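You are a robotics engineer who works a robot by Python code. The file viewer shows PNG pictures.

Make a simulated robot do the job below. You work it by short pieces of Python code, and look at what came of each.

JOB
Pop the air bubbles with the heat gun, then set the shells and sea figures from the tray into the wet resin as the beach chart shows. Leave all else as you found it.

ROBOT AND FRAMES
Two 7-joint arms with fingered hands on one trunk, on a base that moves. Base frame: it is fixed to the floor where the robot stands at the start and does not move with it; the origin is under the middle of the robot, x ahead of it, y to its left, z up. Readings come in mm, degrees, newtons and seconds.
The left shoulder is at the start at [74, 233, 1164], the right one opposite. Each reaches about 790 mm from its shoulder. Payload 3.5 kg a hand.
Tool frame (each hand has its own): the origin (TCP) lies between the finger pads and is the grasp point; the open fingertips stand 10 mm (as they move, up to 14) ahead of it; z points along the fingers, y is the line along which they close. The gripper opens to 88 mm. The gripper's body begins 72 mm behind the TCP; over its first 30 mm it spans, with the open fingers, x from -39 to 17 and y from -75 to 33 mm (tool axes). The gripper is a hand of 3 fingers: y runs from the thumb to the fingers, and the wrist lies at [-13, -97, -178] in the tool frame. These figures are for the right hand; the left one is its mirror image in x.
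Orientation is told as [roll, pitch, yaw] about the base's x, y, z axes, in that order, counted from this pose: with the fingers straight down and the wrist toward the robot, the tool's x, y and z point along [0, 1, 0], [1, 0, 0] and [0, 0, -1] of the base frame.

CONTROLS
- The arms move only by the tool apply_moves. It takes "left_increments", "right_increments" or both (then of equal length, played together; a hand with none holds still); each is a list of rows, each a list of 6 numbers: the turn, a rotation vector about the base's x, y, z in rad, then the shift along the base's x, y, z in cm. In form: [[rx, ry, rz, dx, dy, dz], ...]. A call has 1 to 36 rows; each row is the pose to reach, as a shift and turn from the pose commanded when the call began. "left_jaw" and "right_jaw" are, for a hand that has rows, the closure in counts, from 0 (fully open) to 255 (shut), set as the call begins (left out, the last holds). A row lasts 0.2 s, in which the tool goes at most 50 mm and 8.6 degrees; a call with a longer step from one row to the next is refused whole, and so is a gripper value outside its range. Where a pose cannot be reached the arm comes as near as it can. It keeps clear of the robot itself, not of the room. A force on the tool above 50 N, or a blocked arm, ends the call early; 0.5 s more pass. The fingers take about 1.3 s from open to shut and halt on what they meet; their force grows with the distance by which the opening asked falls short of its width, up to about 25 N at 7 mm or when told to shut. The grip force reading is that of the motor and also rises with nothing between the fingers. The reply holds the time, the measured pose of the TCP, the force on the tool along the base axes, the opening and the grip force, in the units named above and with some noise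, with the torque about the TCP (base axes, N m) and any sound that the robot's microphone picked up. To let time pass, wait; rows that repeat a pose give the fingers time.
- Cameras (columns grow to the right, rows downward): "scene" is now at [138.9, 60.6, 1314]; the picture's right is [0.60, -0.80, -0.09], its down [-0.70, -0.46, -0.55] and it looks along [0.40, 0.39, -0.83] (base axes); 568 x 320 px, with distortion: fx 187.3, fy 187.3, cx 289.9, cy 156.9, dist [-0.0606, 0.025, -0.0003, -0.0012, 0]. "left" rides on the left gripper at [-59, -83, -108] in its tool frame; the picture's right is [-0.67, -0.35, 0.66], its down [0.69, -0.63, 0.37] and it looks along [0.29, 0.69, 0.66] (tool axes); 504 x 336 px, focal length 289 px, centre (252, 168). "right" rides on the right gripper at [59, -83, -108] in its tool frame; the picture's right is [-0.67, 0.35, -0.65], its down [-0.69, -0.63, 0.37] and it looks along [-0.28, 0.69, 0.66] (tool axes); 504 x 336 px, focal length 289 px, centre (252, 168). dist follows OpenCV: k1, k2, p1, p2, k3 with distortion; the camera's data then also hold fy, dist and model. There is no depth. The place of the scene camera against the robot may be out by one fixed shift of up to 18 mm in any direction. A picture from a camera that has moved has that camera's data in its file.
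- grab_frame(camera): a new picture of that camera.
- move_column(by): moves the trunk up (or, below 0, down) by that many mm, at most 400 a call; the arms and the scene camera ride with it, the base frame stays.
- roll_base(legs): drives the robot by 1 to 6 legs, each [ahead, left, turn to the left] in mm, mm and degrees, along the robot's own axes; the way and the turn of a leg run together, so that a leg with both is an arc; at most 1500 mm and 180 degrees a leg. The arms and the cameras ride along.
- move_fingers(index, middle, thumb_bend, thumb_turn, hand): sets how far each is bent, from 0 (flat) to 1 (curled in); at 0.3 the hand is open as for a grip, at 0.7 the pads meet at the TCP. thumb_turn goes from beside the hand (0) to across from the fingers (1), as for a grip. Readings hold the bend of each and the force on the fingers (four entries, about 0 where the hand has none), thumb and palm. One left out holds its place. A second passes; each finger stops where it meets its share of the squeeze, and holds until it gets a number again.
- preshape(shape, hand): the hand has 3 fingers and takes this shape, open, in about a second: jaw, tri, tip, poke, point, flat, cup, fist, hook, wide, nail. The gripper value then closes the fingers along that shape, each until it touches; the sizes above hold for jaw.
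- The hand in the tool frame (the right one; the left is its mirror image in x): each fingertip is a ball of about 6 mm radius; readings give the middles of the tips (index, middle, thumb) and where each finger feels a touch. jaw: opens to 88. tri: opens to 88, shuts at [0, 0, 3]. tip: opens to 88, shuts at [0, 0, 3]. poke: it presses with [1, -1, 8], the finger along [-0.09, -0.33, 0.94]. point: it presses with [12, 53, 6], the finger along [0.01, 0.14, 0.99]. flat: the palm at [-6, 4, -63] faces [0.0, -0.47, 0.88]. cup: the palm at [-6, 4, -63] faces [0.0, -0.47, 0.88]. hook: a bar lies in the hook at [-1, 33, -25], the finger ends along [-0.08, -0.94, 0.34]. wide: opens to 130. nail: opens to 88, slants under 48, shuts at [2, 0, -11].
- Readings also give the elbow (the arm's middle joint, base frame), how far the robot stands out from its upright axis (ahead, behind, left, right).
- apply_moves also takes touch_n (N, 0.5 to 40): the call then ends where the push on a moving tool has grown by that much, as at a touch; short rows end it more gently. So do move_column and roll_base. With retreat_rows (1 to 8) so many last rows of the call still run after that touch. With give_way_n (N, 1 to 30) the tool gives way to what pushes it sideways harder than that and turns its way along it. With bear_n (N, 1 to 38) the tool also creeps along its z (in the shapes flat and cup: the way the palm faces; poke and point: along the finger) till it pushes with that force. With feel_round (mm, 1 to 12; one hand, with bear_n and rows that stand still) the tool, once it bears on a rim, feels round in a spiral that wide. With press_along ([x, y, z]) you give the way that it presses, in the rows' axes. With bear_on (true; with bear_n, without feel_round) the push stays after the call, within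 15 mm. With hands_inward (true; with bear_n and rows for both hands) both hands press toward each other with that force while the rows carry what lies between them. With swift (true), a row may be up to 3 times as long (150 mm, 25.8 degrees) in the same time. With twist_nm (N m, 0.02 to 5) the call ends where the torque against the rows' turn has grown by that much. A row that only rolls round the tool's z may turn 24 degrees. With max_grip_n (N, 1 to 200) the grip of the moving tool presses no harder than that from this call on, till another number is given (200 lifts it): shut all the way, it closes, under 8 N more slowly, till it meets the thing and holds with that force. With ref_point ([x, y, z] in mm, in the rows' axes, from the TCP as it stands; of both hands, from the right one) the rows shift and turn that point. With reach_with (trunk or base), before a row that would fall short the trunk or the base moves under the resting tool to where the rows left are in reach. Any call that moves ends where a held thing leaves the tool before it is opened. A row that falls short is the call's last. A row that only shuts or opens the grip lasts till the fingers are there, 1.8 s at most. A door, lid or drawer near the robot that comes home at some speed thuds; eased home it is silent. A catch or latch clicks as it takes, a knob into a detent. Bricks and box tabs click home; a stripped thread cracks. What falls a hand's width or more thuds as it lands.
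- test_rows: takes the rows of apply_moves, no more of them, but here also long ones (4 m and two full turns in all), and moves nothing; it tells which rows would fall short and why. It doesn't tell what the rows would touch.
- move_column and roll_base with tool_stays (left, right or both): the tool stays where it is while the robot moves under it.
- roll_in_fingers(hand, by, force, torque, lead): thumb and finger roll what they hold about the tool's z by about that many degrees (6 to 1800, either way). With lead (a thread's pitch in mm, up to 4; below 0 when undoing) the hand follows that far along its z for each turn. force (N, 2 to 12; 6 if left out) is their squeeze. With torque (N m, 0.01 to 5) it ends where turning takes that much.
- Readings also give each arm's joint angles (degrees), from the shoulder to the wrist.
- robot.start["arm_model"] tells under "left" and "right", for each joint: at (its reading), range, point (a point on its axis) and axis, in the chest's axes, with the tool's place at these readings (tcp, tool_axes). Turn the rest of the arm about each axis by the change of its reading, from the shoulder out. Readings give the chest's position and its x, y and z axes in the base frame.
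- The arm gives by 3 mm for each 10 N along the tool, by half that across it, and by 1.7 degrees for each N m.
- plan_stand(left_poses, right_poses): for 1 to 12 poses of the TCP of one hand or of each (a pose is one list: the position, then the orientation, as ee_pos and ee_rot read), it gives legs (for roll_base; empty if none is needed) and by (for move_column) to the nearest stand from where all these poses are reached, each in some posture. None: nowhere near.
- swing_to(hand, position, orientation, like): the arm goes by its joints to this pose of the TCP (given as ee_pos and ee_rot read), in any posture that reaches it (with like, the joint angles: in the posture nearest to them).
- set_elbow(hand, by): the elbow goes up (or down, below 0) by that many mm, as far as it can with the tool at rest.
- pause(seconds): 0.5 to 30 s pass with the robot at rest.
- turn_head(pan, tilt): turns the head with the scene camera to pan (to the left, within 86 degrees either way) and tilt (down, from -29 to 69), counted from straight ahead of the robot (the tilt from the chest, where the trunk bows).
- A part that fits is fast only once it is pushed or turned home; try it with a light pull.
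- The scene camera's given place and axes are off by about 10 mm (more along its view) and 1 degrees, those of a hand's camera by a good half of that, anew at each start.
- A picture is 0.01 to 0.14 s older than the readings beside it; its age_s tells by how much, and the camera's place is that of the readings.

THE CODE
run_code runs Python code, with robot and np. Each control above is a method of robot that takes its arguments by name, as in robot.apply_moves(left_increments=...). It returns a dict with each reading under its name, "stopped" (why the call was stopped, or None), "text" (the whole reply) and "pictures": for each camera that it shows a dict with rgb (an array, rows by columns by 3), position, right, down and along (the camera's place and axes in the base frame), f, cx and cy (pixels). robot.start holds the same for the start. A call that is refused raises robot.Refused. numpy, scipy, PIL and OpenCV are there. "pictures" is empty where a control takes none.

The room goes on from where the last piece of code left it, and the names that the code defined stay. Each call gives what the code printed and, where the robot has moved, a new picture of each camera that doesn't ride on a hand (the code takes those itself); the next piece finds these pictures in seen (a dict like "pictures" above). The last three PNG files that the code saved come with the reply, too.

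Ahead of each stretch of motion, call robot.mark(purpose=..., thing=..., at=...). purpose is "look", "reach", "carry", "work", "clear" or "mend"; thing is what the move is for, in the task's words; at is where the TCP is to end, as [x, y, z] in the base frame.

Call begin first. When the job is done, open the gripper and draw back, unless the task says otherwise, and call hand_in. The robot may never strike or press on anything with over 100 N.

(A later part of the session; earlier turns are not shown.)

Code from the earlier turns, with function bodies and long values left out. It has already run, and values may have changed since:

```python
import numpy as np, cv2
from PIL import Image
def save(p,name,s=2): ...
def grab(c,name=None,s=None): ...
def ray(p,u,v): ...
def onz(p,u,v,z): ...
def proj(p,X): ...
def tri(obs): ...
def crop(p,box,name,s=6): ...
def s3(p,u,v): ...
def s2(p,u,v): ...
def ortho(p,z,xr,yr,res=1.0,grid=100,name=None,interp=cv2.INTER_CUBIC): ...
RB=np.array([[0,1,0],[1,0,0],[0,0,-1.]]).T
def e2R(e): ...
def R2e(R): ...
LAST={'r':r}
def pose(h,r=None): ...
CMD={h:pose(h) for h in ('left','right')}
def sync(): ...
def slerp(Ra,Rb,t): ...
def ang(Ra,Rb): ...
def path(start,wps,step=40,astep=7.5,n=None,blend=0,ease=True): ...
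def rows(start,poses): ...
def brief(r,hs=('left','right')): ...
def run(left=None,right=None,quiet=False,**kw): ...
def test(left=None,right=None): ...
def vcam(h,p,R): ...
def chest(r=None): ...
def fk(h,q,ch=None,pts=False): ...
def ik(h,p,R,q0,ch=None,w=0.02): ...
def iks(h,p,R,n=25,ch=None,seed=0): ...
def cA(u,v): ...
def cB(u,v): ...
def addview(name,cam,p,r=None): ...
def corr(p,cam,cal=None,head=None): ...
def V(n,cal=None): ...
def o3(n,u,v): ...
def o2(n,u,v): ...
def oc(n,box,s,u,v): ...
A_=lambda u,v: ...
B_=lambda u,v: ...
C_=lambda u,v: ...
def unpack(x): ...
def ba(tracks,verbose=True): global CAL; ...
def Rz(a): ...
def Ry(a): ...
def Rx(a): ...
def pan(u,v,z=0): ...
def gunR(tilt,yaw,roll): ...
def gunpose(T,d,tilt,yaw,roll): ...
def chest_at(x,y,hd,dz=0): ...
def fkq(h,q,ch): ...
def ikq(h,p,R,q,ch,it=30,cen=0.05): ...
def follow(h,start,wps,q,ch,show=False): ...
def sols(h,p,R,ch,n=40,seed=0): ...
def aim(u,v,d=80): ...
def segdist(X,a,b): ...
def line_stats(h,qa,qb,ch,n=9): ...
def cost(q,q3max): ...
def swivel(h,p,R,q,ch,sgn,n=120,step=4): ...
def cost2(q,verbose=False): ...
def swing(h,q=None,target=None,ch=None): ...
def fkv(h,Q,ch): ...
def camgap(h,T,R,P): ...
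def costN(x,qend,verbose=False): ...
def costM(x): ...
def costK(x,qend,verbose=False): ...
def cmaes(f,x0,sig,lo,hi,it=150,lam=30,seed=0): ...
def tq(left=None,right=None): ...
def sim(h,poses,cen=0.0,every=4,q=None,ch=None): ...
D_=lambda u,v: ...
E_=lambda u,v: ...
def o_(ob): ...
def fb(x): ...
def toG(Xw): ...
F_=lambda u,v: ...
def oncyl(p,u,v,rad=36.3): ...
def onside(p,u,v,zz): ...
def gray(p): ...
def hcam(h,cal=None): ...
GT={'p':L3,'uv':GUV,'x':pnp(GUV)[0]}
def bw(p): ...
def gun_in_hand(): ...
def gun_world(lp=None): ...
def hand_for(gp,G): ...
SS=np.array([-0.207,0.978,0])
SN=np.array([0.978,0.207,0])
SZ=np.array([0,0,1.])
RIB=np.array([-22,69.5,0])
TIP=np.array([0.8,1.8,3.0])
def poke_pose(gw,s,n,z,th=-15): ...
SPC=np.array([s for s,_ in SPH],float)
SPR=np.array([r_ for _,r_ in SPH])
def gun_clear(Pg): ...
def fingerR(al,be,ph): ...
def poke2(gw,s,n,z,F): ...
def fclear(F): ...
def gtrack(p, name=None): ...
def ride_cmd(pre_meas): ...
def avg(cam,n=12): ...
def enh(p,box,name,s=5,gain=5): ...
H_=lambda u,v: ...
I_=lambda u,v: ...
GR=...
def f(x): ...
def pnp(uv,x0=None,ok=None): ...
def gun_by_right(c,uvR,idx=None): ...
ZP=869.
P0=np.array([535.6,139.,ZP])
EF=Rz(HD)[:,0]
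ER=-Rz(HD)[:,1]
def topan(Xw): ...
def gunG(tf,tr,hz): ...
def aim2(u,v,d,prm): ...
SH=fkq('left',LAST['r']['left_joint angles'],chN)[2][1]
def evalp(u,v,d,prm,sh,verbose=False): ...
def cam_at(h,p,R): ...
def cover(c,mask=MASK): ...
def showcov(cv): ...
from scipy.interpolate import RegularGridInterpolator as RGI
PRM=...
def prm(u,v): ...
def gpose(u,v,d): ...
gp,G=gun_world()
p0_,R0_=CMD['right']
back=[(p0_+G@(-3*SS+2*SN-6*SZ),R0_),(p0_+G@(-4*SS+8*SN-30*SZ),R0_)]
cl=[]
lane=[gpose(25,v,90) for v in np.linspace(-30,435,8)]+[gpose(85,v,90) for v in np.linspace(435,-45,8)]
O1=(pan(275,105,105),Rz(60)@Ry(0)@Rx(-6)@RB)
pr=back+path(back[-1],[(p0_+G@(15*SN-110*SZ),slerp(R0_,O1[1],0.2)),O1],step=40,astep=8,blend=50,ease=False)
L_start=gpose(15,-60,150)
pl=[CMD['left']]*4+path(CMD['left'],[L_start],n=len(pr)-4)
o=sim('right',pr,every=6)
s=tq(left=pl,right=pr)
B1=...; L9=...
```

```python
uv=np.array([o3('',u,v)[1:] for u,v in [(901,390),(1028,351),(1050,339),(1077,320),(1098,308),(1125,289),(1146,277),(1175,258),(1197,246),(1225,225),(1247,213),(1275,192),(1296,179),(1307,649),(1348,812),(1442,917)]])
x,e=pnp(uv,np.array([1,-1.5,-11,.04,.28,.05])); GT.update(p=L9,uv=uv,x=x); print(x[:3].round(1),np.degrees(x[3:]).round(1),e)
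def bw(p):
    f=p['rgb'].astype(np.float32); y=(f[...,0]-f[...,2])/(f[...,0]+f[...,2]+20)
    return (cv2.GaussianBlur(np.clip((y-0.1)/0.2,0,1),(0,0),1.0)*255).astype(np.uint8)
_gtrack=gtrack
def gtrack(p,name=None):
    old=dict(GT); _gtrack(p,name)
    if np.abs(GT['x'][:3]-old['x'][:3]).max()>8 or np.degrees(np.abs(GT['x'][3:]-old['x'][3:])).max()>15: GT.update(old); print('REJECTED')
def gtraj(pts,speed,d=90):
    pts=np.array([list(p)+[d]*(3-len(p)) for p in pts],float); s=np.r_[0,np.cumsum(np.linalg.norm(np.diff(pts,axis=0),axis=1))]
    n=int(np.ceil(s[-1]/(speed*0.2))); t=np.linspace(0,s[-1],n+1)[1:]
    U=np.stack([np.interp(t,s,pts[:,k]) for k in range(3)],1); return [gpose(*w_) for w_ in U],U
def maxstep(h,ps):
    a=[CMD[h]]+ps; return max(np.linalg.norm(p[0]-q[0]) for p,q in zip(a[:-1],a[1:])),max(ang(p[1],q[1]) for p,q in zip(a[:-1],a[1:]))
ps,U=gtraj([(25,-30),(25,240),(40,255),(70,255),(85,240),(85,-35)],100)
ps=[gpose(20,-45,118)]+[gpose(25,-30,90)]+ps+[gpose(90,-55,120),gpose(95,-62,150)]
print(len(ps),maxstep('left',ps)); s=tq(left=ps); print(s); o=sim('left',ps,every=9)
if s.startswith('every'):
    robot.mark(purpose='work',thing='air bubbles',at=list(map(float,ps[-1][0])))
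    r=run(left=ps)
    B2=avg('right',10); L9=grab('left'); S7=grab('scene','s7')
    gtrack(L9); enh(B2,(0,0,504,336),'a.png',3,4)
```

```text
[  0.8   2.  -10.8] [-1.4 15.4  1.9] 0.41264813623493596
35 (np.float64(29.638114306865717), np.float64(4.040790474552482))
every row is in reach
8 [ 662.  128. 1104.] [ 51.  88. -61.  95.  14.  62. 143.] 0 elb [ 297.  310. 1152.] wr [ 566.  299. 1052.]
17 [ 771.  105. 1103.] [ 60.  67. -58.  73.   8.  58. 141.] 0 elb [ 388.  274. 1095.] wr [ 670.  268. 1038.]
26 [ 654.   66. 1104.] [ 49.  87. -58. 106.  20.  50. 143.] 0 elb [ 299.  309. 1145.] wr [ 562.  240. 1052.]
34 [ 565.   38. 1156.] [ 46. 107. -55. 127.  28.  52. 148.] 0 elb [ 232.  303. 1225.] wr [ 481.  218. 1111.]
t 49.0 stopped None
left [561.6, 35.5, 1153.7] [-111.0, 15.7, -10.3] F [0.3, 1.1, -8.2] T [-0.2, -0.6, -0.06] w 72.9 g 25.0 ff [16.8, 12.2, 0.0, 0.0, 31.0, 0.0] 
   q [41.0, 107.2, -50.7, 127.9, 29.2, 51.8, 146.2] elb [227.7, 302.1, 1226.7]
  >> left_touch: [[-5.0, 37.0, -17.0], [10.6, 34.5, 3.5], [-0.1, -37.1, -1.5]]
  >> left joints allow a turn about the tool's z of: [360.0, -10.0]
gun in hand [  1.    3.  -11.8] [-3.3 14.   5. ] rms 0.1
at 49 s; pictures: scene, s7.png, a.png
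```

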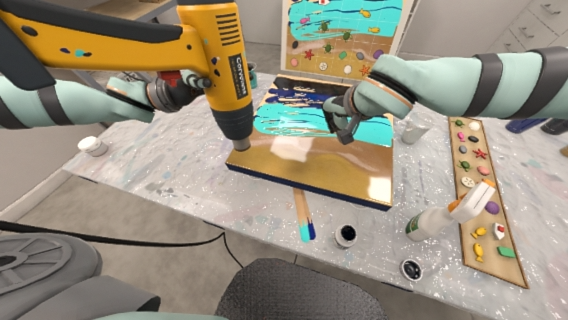

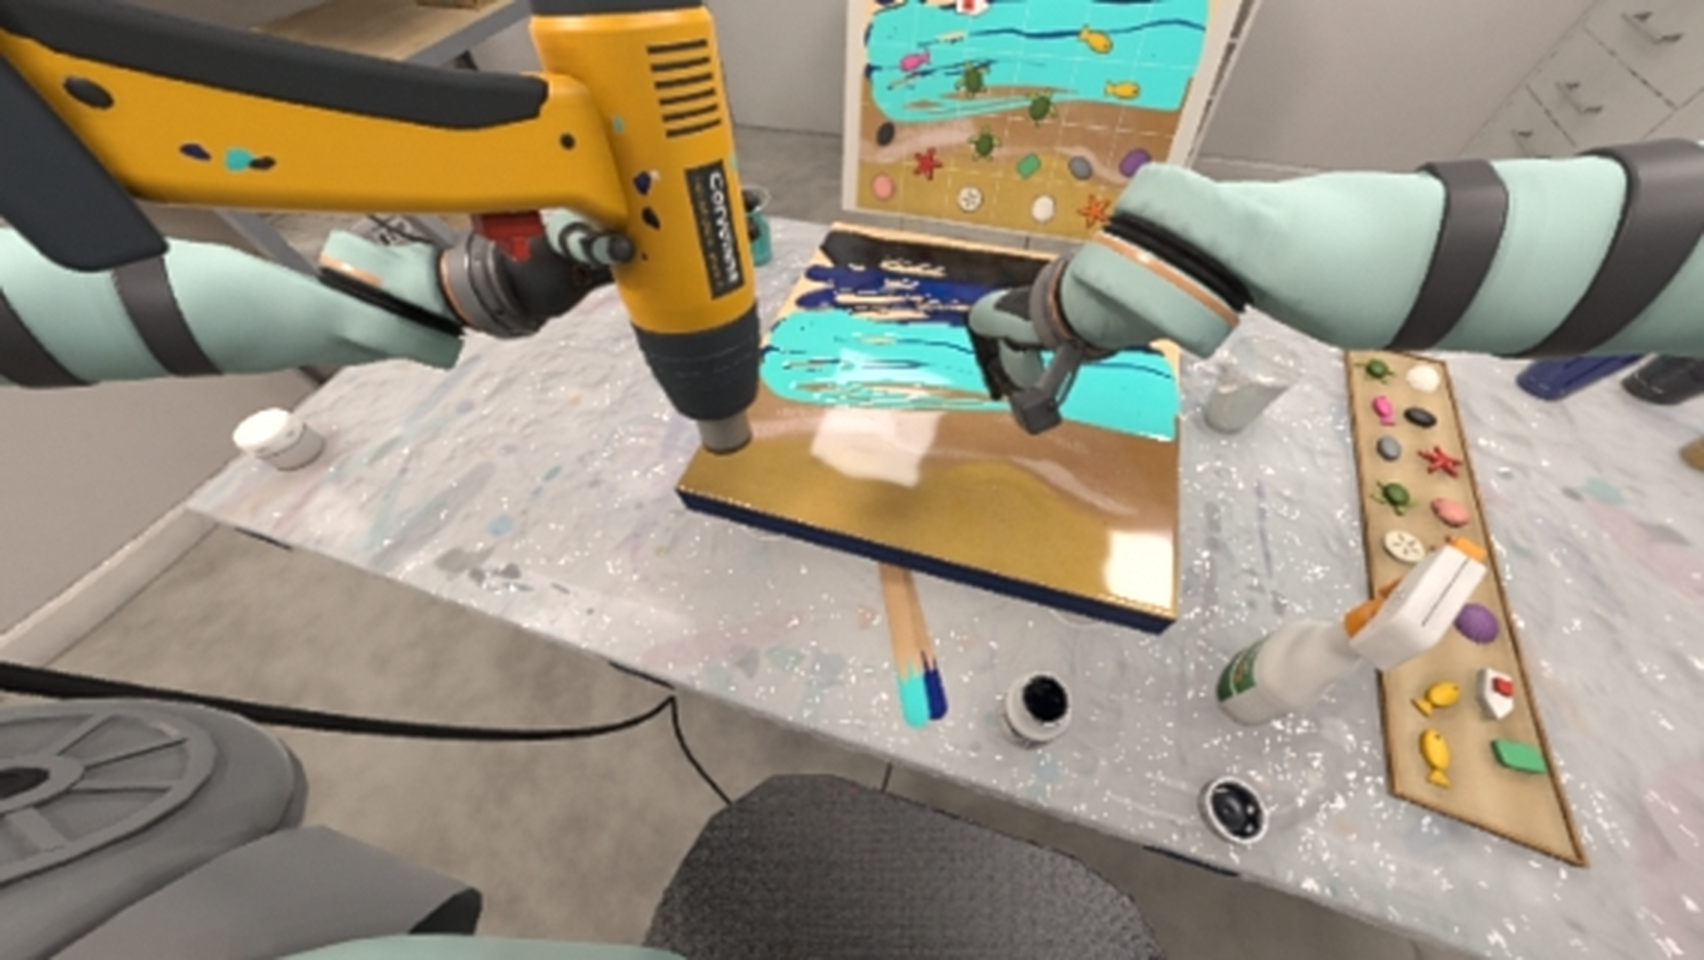

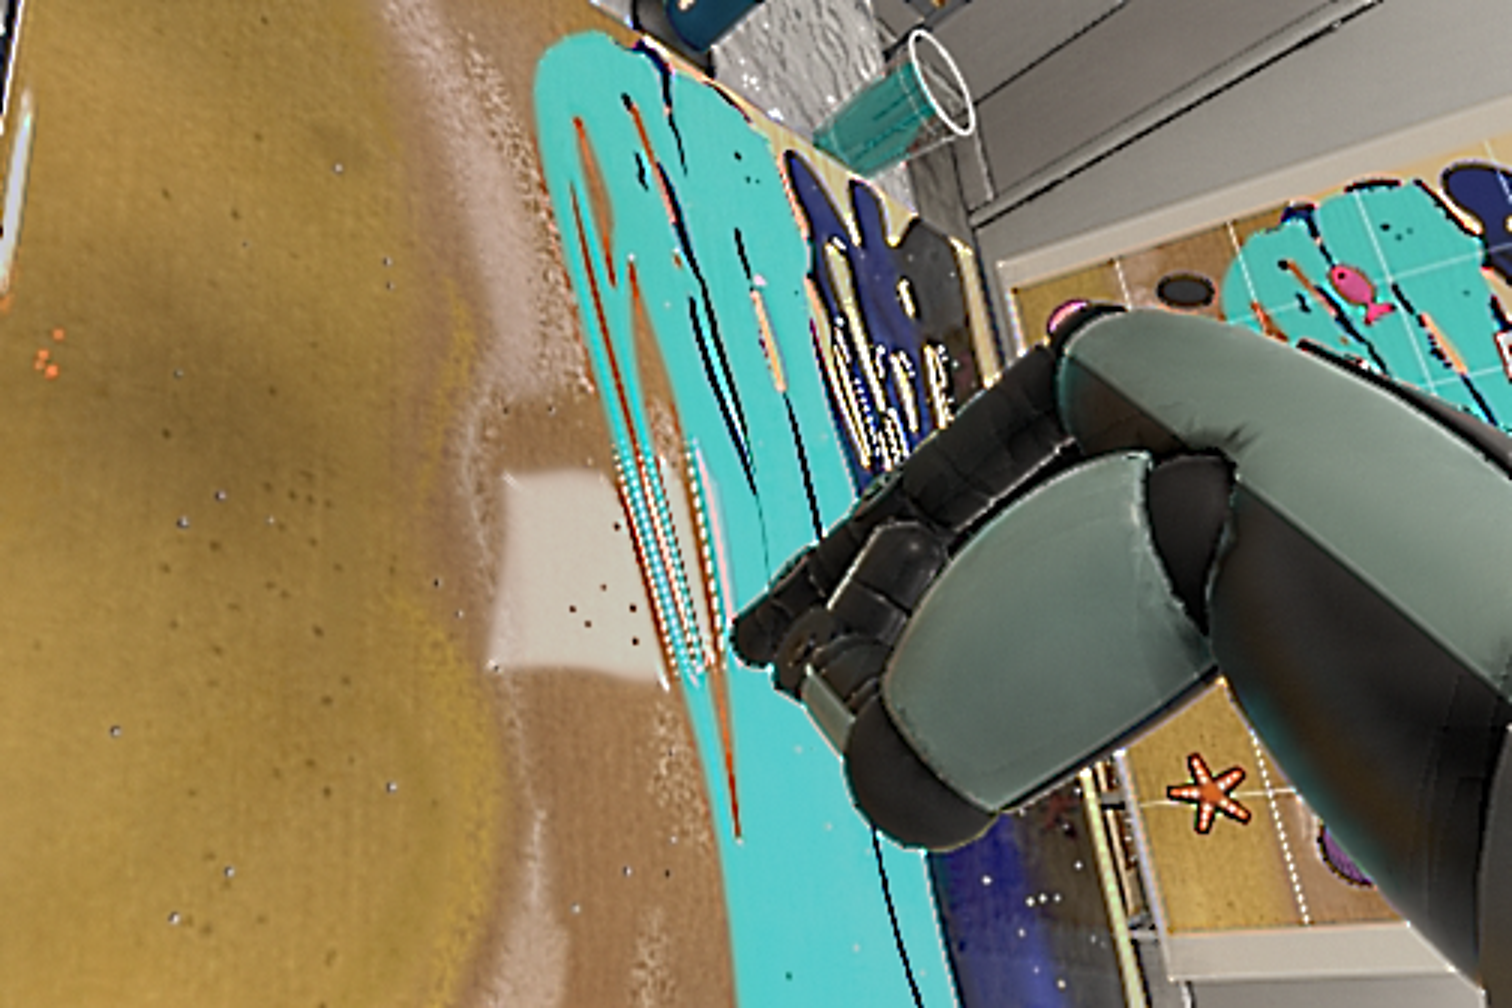

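```python
def panortho(p,cam,ur=(0,456),vr=(0,456),res=0.5,z=0,key='f32',interp=cv2.INTER_CUBIC):
    c=corr(p,cam); us=np.arange(ur[0],ur[1],res); vs=np.arange(vr[1],vr[0],-res)
    U_,V_=np.meshgrid(us,vs); Xs=P0+U_[...,None]*ER+V_[...,None]*EF+np.array([0,0,z]); uv=proj(c,Xs.reshape(-1,3)).astype(np.float32)
    uv[(Xs.reshape(-1,3)-c['position'])@c['along']<=0]=-99
    src=p[key] if key in p else p['rgb'].astype(np.float32)
    return cv2.remap(src,uv[:,0].reshape(U_.shape),uv[:,1].reshape(U_.shape),interp)
def mkenh(p,gain=4):
    f=p['f32'] if 'f32' in p else p['rgb'].astype(np.float32); m=cv2.medianBlur(f,5); p['enh']=np.clip(m*0.8+(f-m)*gain,0,255); return p
def gridded(im,ur,vr,res,step=50):
    im=np.clip(im,0,255).astype(np.uint8).copy()
    for u in np.arange(np.ceil(ur[0]/step)*step,ur[1],step):
        c=int((u-ur[0])/res); cv2.line(im,(c,0),(c,10),(255,255,255),1); cv2.putText(im,str(int(u)),(c+2,22),0,0.45,(255,255,255),1)
    for v in np.arange(np.ceil(vr[0]/step)*step,vr[1],step):
        r_=int((vr[1]-v)/res); cv2.line(im,(0,r_),(10,r_),(255,255,255),1); cv2.putText(im,str(int(v)),(12,r_+4),0,0.45,(255,255,255),1)
    return im
ur,vr=(-10,230),(-10,300)
ims=[gridded(panortho(mkenh(p),'right',ur,vr,0.33,key='enh'),ur,vr,0.33) for p in (B1,B2)]
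Image.fromarray(np.hstack(ims)).save('a.png'); crop(B2,(0,60,80,160),'b.png',10)
for u,v in [(185,6),(284,51),(340,172),(407,147),(388,265),(391,289),(248,248),(181,377),(50,355)]: print((u,v),topan(onz(corr(B1,'right'),*o3('',u,v)[1:],ZP)).round())
gp,G=gun_world(); nz=gp+142*G[:,0]; print('nozzle',topan(nz).round(),'hit',topan(nz+G[:,0]*(ZP-nz[2])/G[2,0]).round())
```

```text
(185, 6) [96. 29.  0.]
(284, 51) [95. 52.  0.]
(340, 172) [127.  67.   0.]
(407, 147) [109.  86.   0.]
(388, 265) [152.  80.   0.]
(391, 289) [159.  81.   0.]
(248, 248) [160.  46.   0.]
(181, 377) [198.  34.   0.]
(50, 355) [199.  11.   0.]
nozzle [103. -20. 141.] hit [109. -52.   0.]
at 49 s; pictures: a.png, b.png
```

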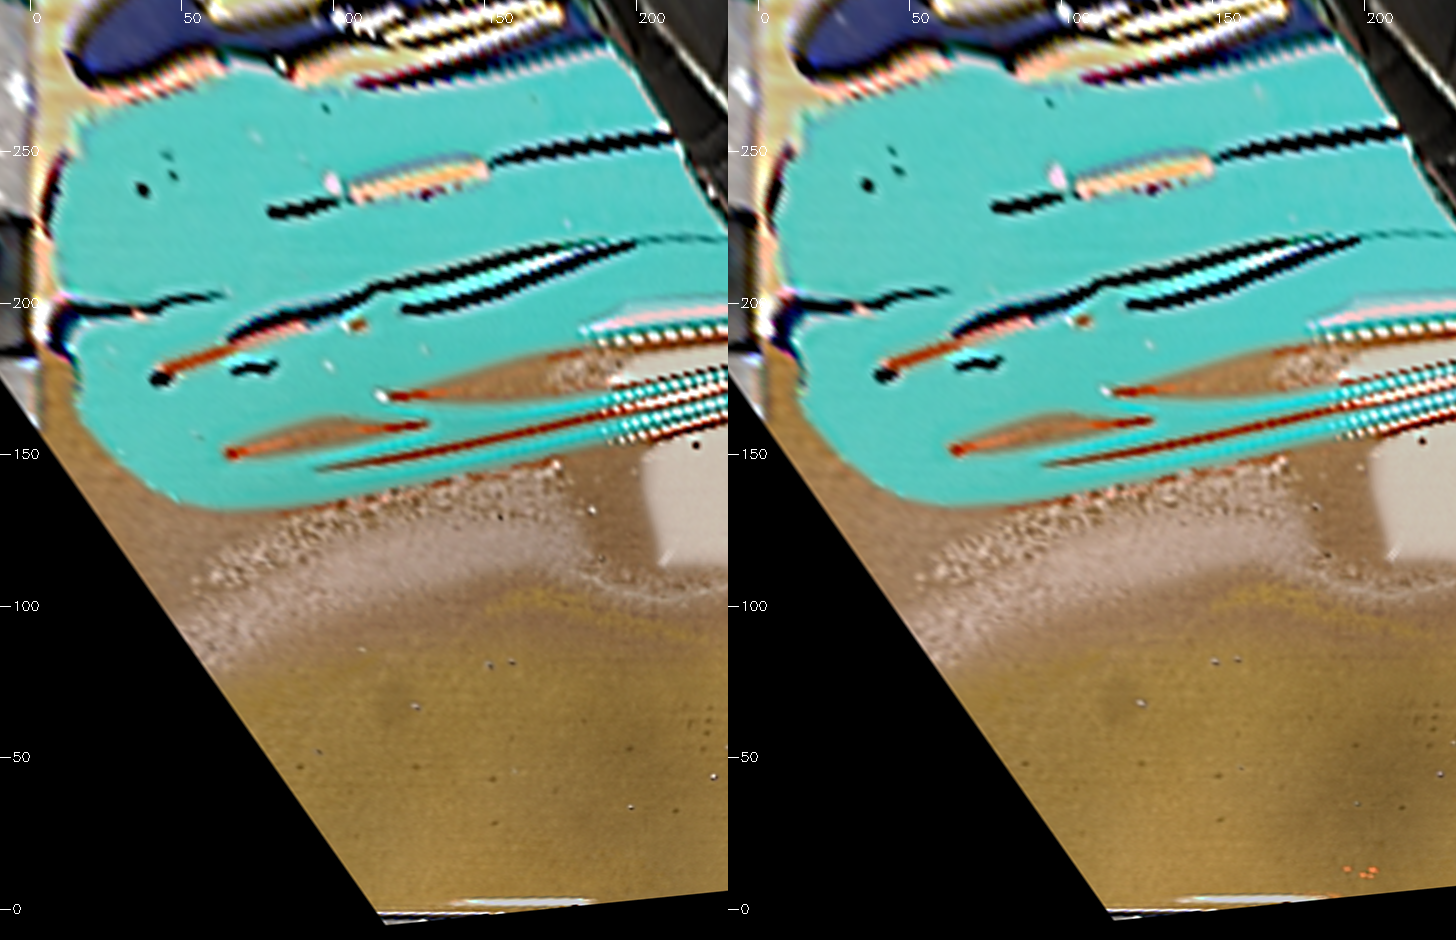

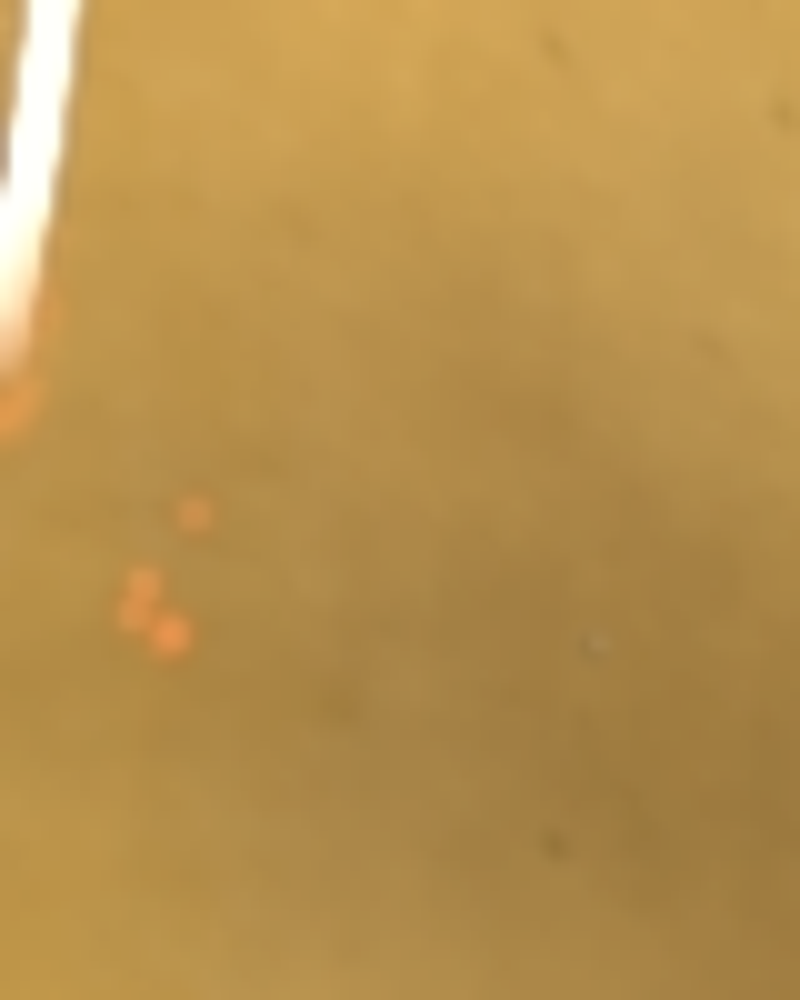

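```python
def lanes_v(u1,u2,v1=255,speed=100,d=90,nxt=0):
    ps,U=gtraj([(u1,-22),(u1,v1-12),(u1+12,v1),(u2-12,v1),(u2,v1-12),(u2,-25)],speed,d)
    return ps
def report(name='s7'):
    global L9,S7
    L9=grab('left'); S7=grab('scene',name); gtrack(L9)
    gp,G=gun_world(); nz=gp+142*G[:,0]; print('nozzle',topan(nz).round(),'hit',topan(nz+G[:,0]*(ZP-nz[2])/G[2,0]).round(),'cord exit',topan(gp+G@[-112,235,0]).round())
PR=(pan(590,170,170),Rz(60)@Rx(-6)@RB)
ps=[gpose(118,-50,122),gpose(133,-32,96)]+lanes_v(135,180)+[gpose(186,-48,115),gpose(196,-60,145)]
pr=path(CMD['right'],[(pan(400,125,150),PR[1]),PR],step=35,blend=60)
print(len(ps),len(pr),maxstep('left',ps)); s=tq(left=ps,right=pr+[pr[-1]]*(len(ps)-len(pr))); print(s); o=sim('left',ps,every=9); o=sim('right',pr,every=4)
if s.startswith('every'):
    robot.mark(purpose='work',thing='air bubbles',at=list(map(float,ps[-1][0])))
    r=run(left=ps,right=pr)
    B3=avg('right',10); report(); enh(B3,(0,0,504,336),'a.png',3,4)
```

```text
34 11 (np.float64(34.453536513201406), np.float64(3.607486618742617))
right hand would fall short: row 7, 8, 9, 10, 11, 12, 13, 14, 15, 16, 17, 18, 19, 20, 21, 22, 23, 24, 25, 26, 27, 28, 29, 30, 31, 32, 33, 34 (row 7: joint 7 at its end (1 is at the shoulder); short by 29.0 mm and 0.0 degrees; another posture of the arm reaches the last pose; with reach_with the robot looks for a place from which the rows are in reach)
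8 [ 683.   22. 1105.] [ 54.  78. -57. 104.  14.  42. 151.] 0 elb [ 336.  299. 1124.] wr [ 598.  200. 1058.]
17 [ 781.    2. 1103.] [ 59.  59. -53.  82.   4.  42. 149.] 0 elb [ 414.  252. 1074.] wr [ 688.  172. 1043.]
26 [ 661.  -28. 1105.] [ 53.  77. -57. 113.  19.  33. 151.] 0 elb [ 339.  297. 1118.] wr [ 580.  153. 1059.]
33 [ 582.  -62. 1152.] [ 59.  90. -60. 132.  33.  28. 154.] 0 elb [ 302.  307. 1177.] wr [ 514.  125. 1112.]
3 [ 727. -214. 1011.] [ 111.   62.  -98.  114. -113.   48. -158.] 0 elb [ 602. -561. 1271.] wr [ 674. -295. 1189.]
7 [ 779. -334. 1031.] [ 126.   76. -121.  112.  -90.   32. -171.] 37 elb [ 547. -620. 1311.] wr [ 710. -409. 1204.]
10 [ 812. -409. 1039.] [ 114.   86. -108.  108.  -90.   40. -171.] 96 elb [ 525. -665. 1275.] wr [ 730. -474. 1209.]
at 52 s; pictures: scene
```

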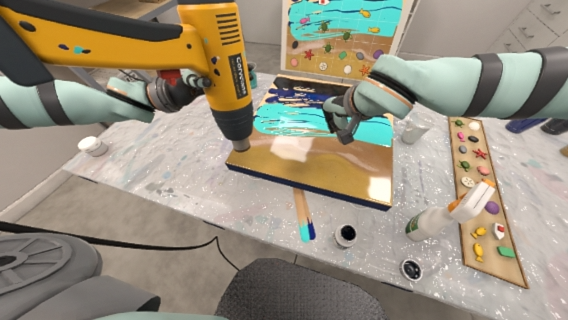

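```python
PR=(pan(590,170,180),Rz(25)@Rx(-10)@RB)
pr=path(CMD['right'],[(pan(400,125,150),slerp(CMD['right'][1],PR[1],.45)),PR],step=35,blend=60)
s=tq(left=ps,right=pr+[pr[-1]]*(len(ps)-len(pr))); print(s)
if s.startswith('every'):
    robot.mark(purpose='work',thing='air bubbles',at=list(map(float,ps[-1][0])))
    r=run(left=ps,right=pr)
    B3=avg('right',8); report(); enh(B3,(0,0,504,336),'a.png',3,4)
```

```text
every row is in reach
t 59.9 stopped None
left [579.6, -61.9, 1149.6] [-110.6, 17.9, -15.7] F [0.9, -0.4, -8.3] T [-0.24, -0.52, -0.08] w 74.7 g 25.0 ff [21.2, 11.4, 0.0, 0.1, 34.2, 0.0] 
   q [52.1, 89.3, -52.0, 132.6, 28.6, 26.7, 159.1] elb [295.4, 308.6, 1164.3]
right [812.7, -408.0, 1049.6] [-10.1, -0.2, 24.9] F [0.2, 0.3, 0.0] T [0.02, 0.01, -0.01] w 0.0 g 0.1 ff [0.1, 0.0, 0.0, 0.0, 0.0, 0.0] 
   q [103.5, 83.8, -88.5, 111.5, -124.5, 68.7, -158.1] elb [536.4, -662.4, 1255.0]
  >> left_touch: [[-4.8, 35.3, -16.4], [11.0, 34.6, 4.4], [1.6, -36.6, -17.2]]
  >> left joints allow a turn about the tool's z of: [360.0, -10.0]
  >> right joints allow a turn about the tool's z of: [360.0, -10.0]
  >> heard: click
gun in hand [  1.    2.5 -11.1] [-2.6 12.8  5.4] rms 0.08
nozzle [200. -25. 138.] hit [203. -61.   0.] cord exit [ 107. -172.  437.]
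at 60 s; pictures: scene, s7.png, a.png
```

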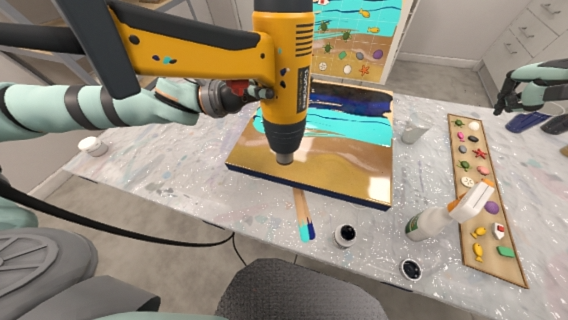

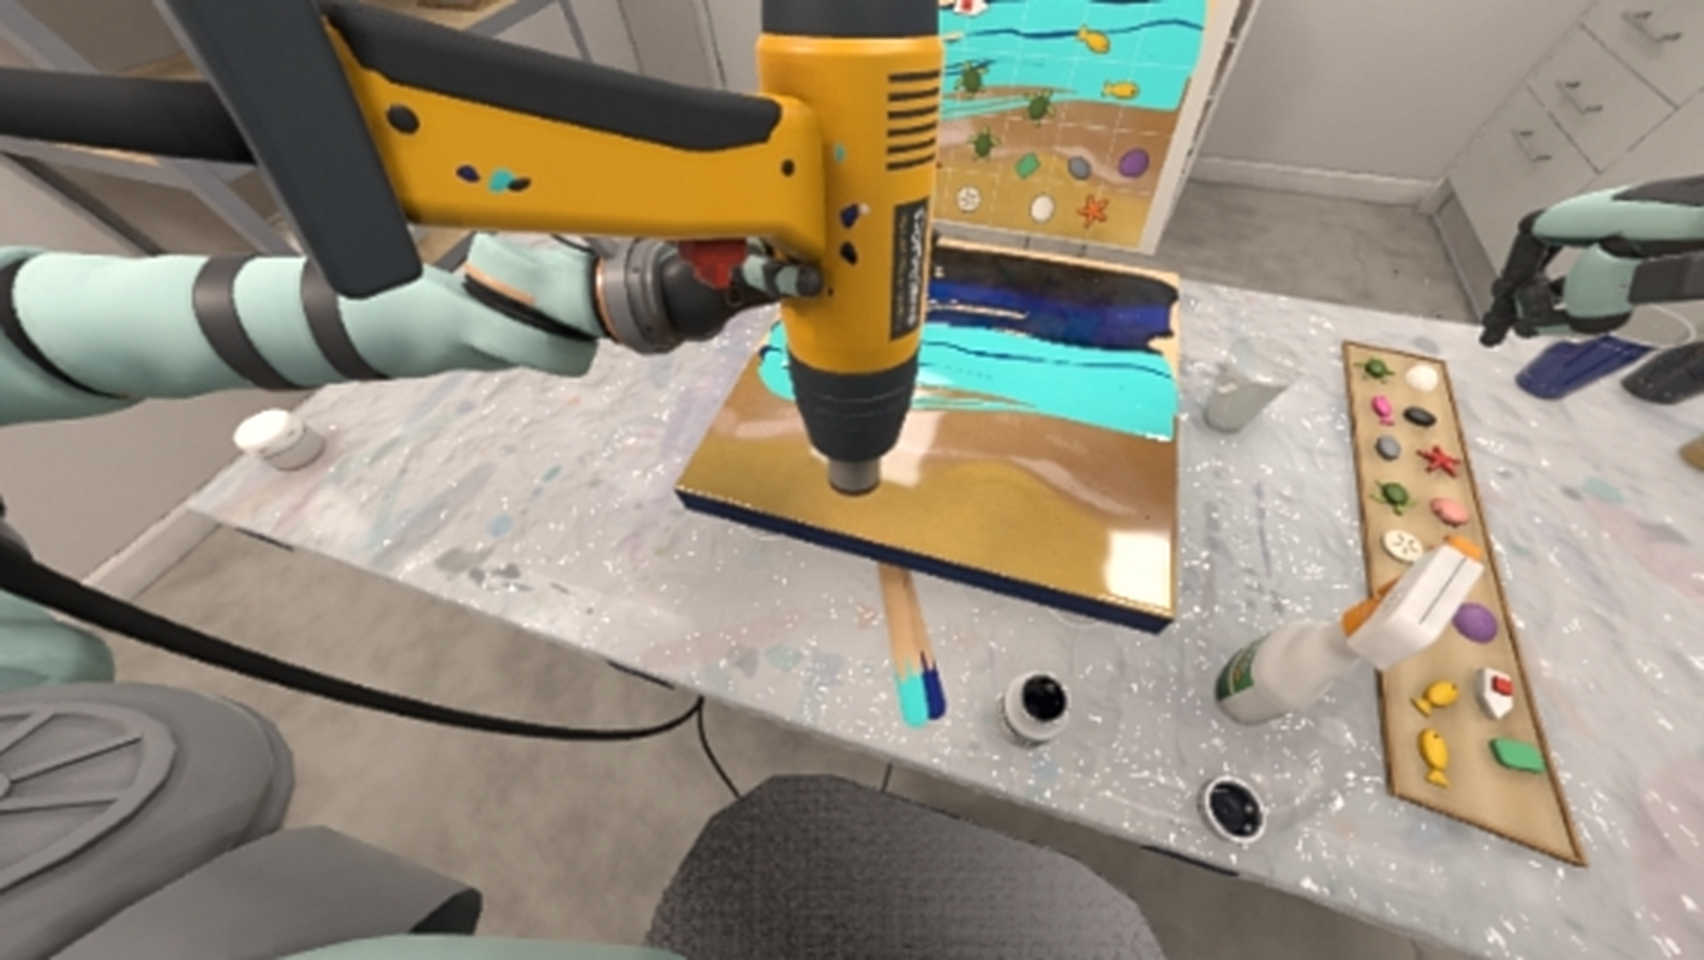

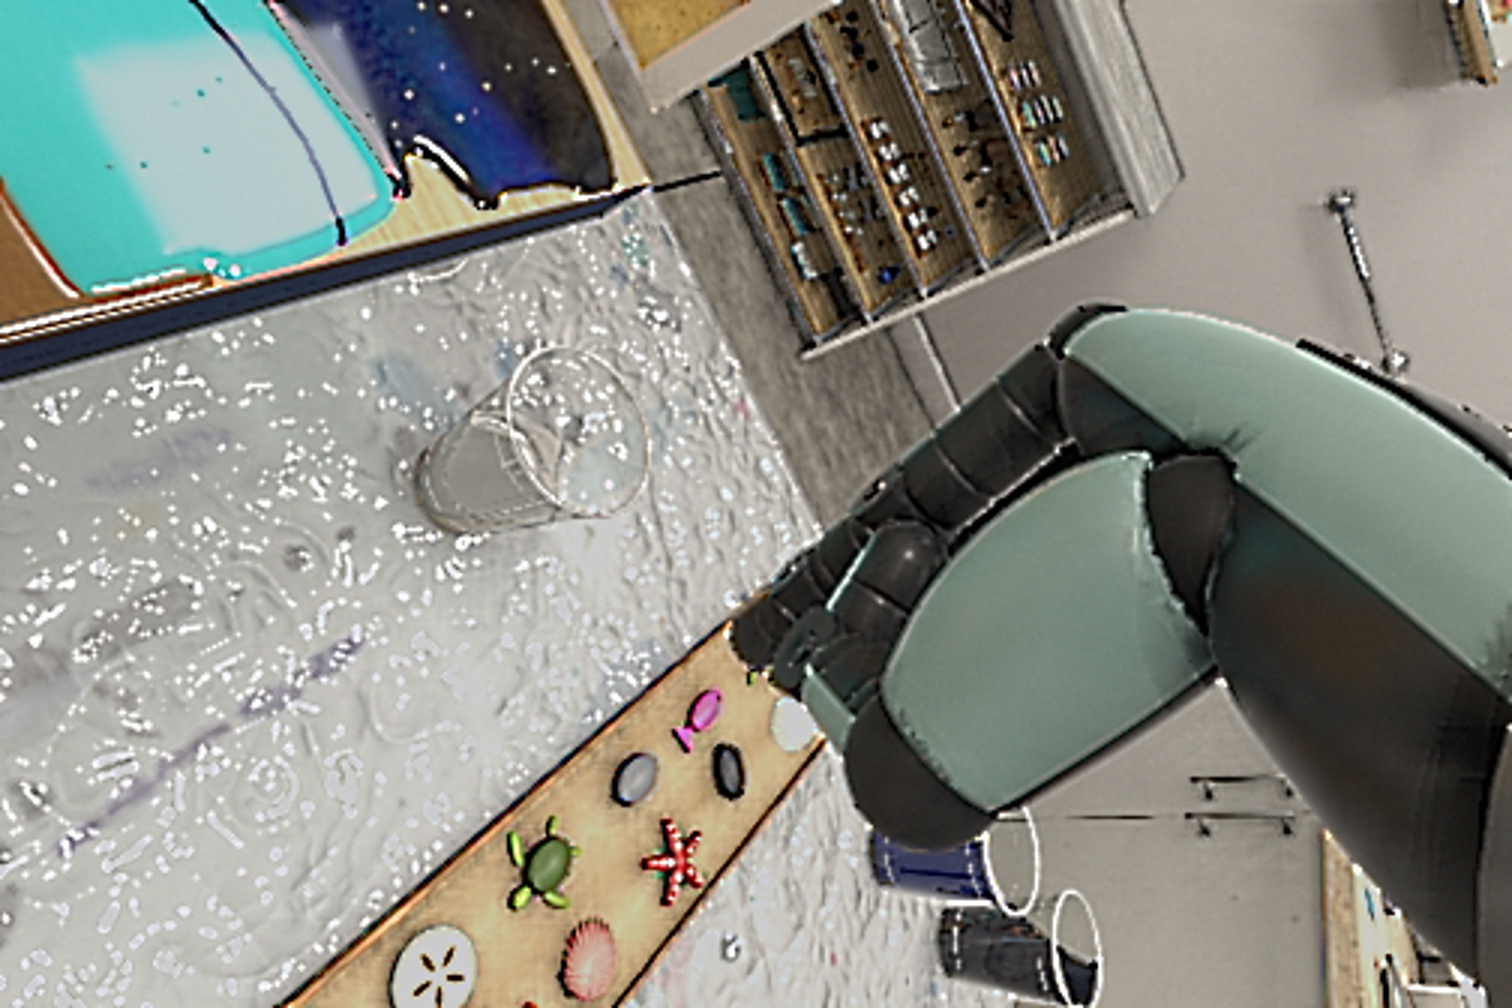

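```python
save(L9,'a.png',2)
gp,G=gun_world(); c=corr(S7,'scene')
im=cv2.resize(S7['rgb'],None,fx=10,fy=10,interpolation=cv2.INTER_CUBIC)
for k,col in ((0,(0,255,0)),(13,(0,0,255)),(26,(255,255,255))):
    pts=np.array([RIB+SS*(k+a)+SN*b+[0,0,-7.5] for a,b in [(-10.8,-8),(-10.8,0),(-3.2,0),(-3.2,8.5),(3.2,8.5),(3.2,0),(10.8,0),(10.8,-8)]])
    uv=proj(c,pts@G.T+gp); cv2.polylines(im,[((uv+.5)*10).astype(np.int32)],False,col,1)
uv=proj(c,GR@G.T+gp)
for u,v in uv: cv2.circle(im,(int((u+.5)*10),int((v+.5)*10)),4,(255,0,255),1)
Image.fromarray(im[300:1400,1900:3300]).save('b.png')
```

```text
at 60 s; pictures: a.png, b.png
```

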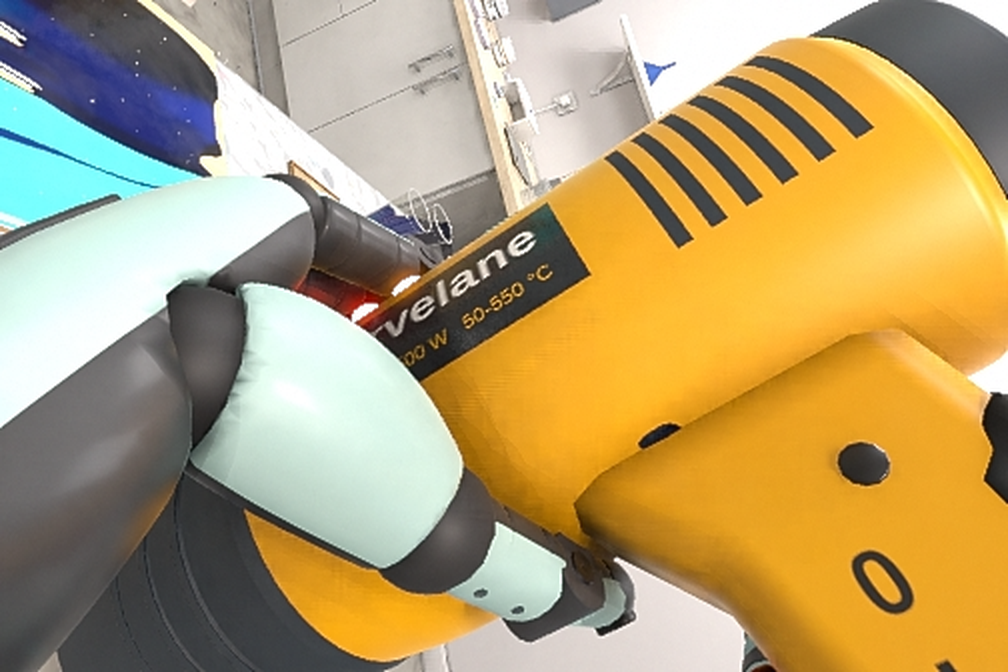

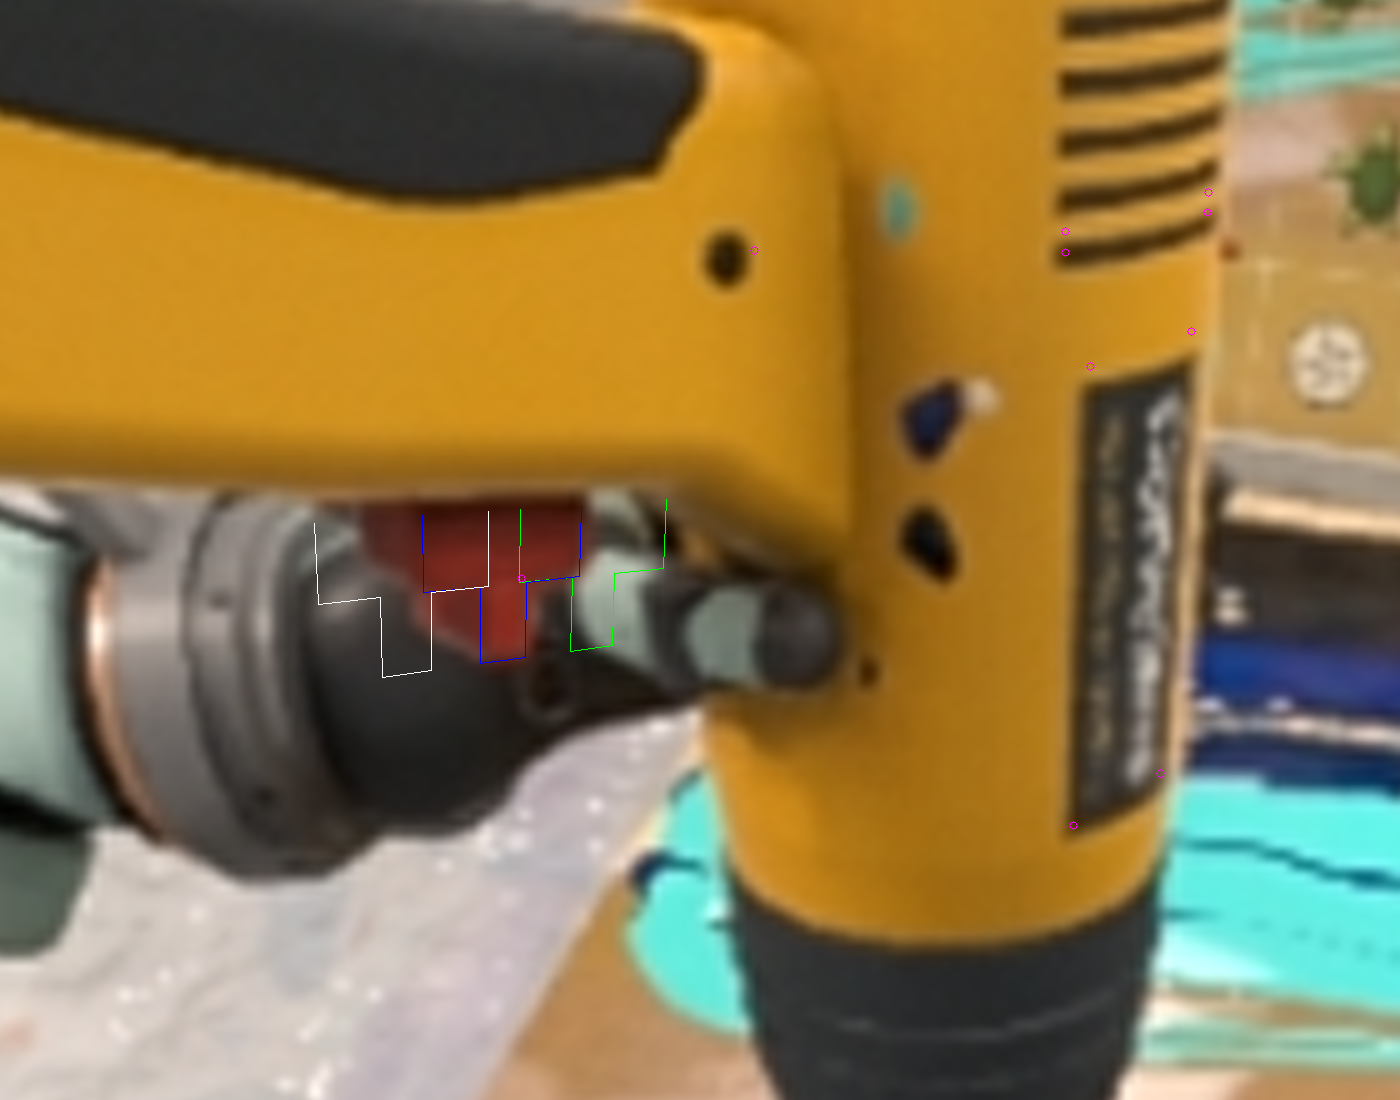

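```python
key=[(225,-25),(225,120),(225,255),(268,255),(268,120),(268,-25),(311,-25),(311,120),(311,255),(354,255),(354,120),(354,-25),(397,-25),(397,120),(397,255),(440,255),(440,120),(440,-25)]
ks=[gpose(u,v,90) for u,v in key]
o=follow('left',CMD['left'],ks,LAST['r']['left_joint angles'],chest())
for k,(q,e,P) in zip(key,o): print(k,q.round(),round(e),'elb',topan(P[3]).round(),'wr',topan(P[5]).round())
print(tq(left=ks))
```

```text
(225, -25) [ 63.  82. -71. 128.  43.  27. 135.] 0 elb [-192. -163.  281.] wr [ 37. -14. 194.]
(225, 120) [ 79.  72. -86. 107.  47.  38. 124.] 0 elb [-154. -108.  297.] wr [ 38.  78. 191.]
(225, 255) [ 82.  60. -88.  84.  44.  48. 117.] 0 elb [-108.  -64.  278.] wr [ 42. 158. 174.]
(268, 255) [ 84.  54. -90.  80.  44.  50. 117.] 0 elb [-82. -46. 276.] wr [ 77. 169. 171.]
(268, 120) [ 86.  66. -94. 105.  52.  42. 118.] 0 elb [-127.  -79.  305.] wr [ 75.  88. 186.]
(268, -25) [ 83.  75. -93. 127.  60.  35. 115.] 0 elb [-160. -116.  311.] wr [ 76.  -7. 189.]
(311, -25) [ 82.  67. -91. 125.  63.  33. 111.] 0 elb [-136.  -88.  294.] wr [115.   1. 184.]
(311, 120) [ 87.  59. -94. 101.  52.  43. 118.] 0 elb [-99. -57. 298.] wr [112.  99. 182.]
(311, 255) [ 88.  48. -94.  75.  44.  54. 118.] 0 elb [-49. -28. 279.] wr [112. 183. 168.]
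(354, 255) [ 90.  41. -96.  68.  41.  58. 120.] 0 elb [-14. -15. 275.] wr [148. 196. 165.]
(354, 120) [ 90.  52. -96.  96.  52.  46. 117.] 0 elb [-67. -37. 296.] wr [150. 110. 177.]
(354, -25) [ 84.  59. -91. 121.  65.  34. 108.] 0 elb [-104.  -60.  284.] wr [154.   9. 179.]
(397, -25) [ 84.  51. -90. 116.  65.  34. 107.] 0 elb [-70. -39. 271.] wr [194.  16. 174.]
(397, 120) [ 91.  45. -96.  91.  50.  48. 119.] 0 elb [-32. -21. 289.] wr [189. 121. 173.]
(397, 255) [ 91.  33. -98.  59.  39.  63. 122.] 0 elb [ 28.  -5. 270.] wr [185. 210. 162.]
(440, 255) [  92.   23. -100.   46.   35.   69.  126.] 0 elb [ 77.  -2. 259.] wr [223. 224. 159.]
(440, 120) [ 93.  37. -98.  83.  48.  52. 120.] 0 elb [  8.  -8. 287.] wr [228. 132. 168.]
(440, -25) [ 87.  43. -91. 110.  65.  37. 107.] 0 elb [-31. -21. 268.] wr [235.  24. 169.]
every row is in reach
at 61 s; pictures: scene
```

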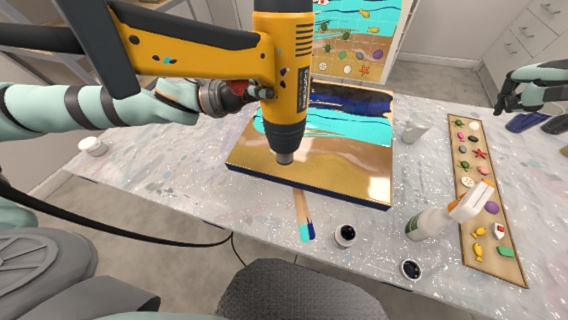

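```python
ps=[gpose(212,-45,115),gpose(224,-32,94)]+lanes_v(225,268)+[gpose(276,-44,105),gpose(290,-50,125)]
robot.mark(purpose='work',thing='air bubbles',at=list(map(float,ps[-1][0])))
r=run(left=ps); report()
```

```text
t 68.0 stopped None
left [591.9, -149.0, 1131.4] [-110.9, 15.7, -20.1] F [0.6, -0.5, -8.0] T [-0.31, -0.48, -0.06] w 73.1 g 25.3 ff [19.6, 10.0, 0.0, 0.0, 32.1, 0.0] 
   q [58.6, 69.4, -57.6, 130.7, 34.4, 12.5, 152.1] elb [376.0, 278.7, 1101.1]
  >> left_touch: [[-3.9, 33.6, -13.7], [10.7, 33.1, 3.5], [-1.5, -40.6, -2.7]]
  >> left joints allow a turn about the tool's z of: [360.0, -20.0]
gun in hand [-1.6 -3.7  0.4] [17.2  4.9  7.6] rms 0.31
REJECTED
nozzle [289. -24. 119.] hit [292. -52.   0.] cord exit [ 178. -173.  411.]
at 68 s; pictures: scene, s7.png
```

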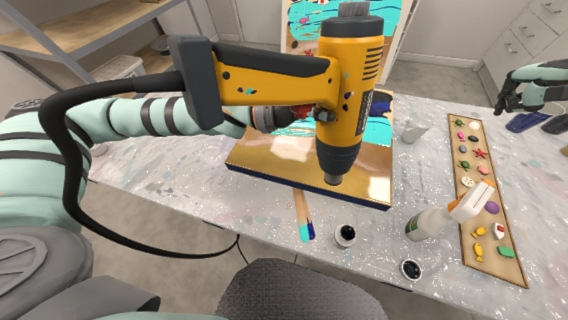

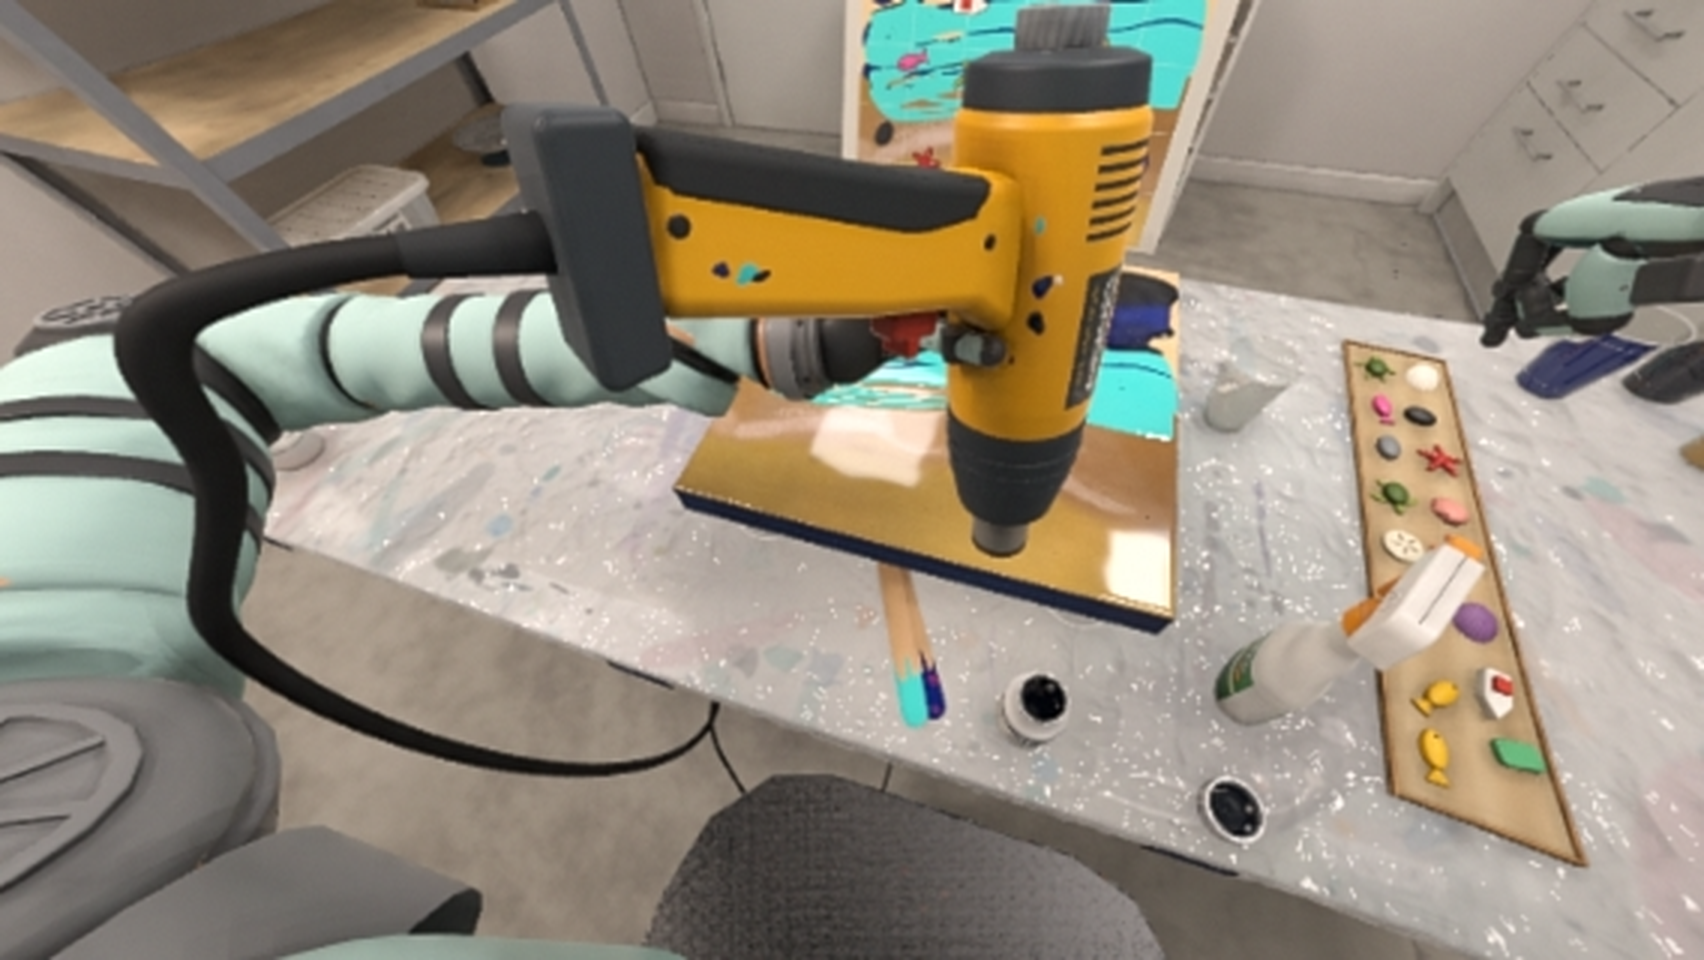

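```python
save(L9,'a.png',3); print(LAST['r']['left_fingertips'])
```

```text
[[-2.8, 42.8, 4.3], [9.5, 38.0, 5.4], [0.5, -42.4, 2.9]]
at 68 s; pictures: a.png
```

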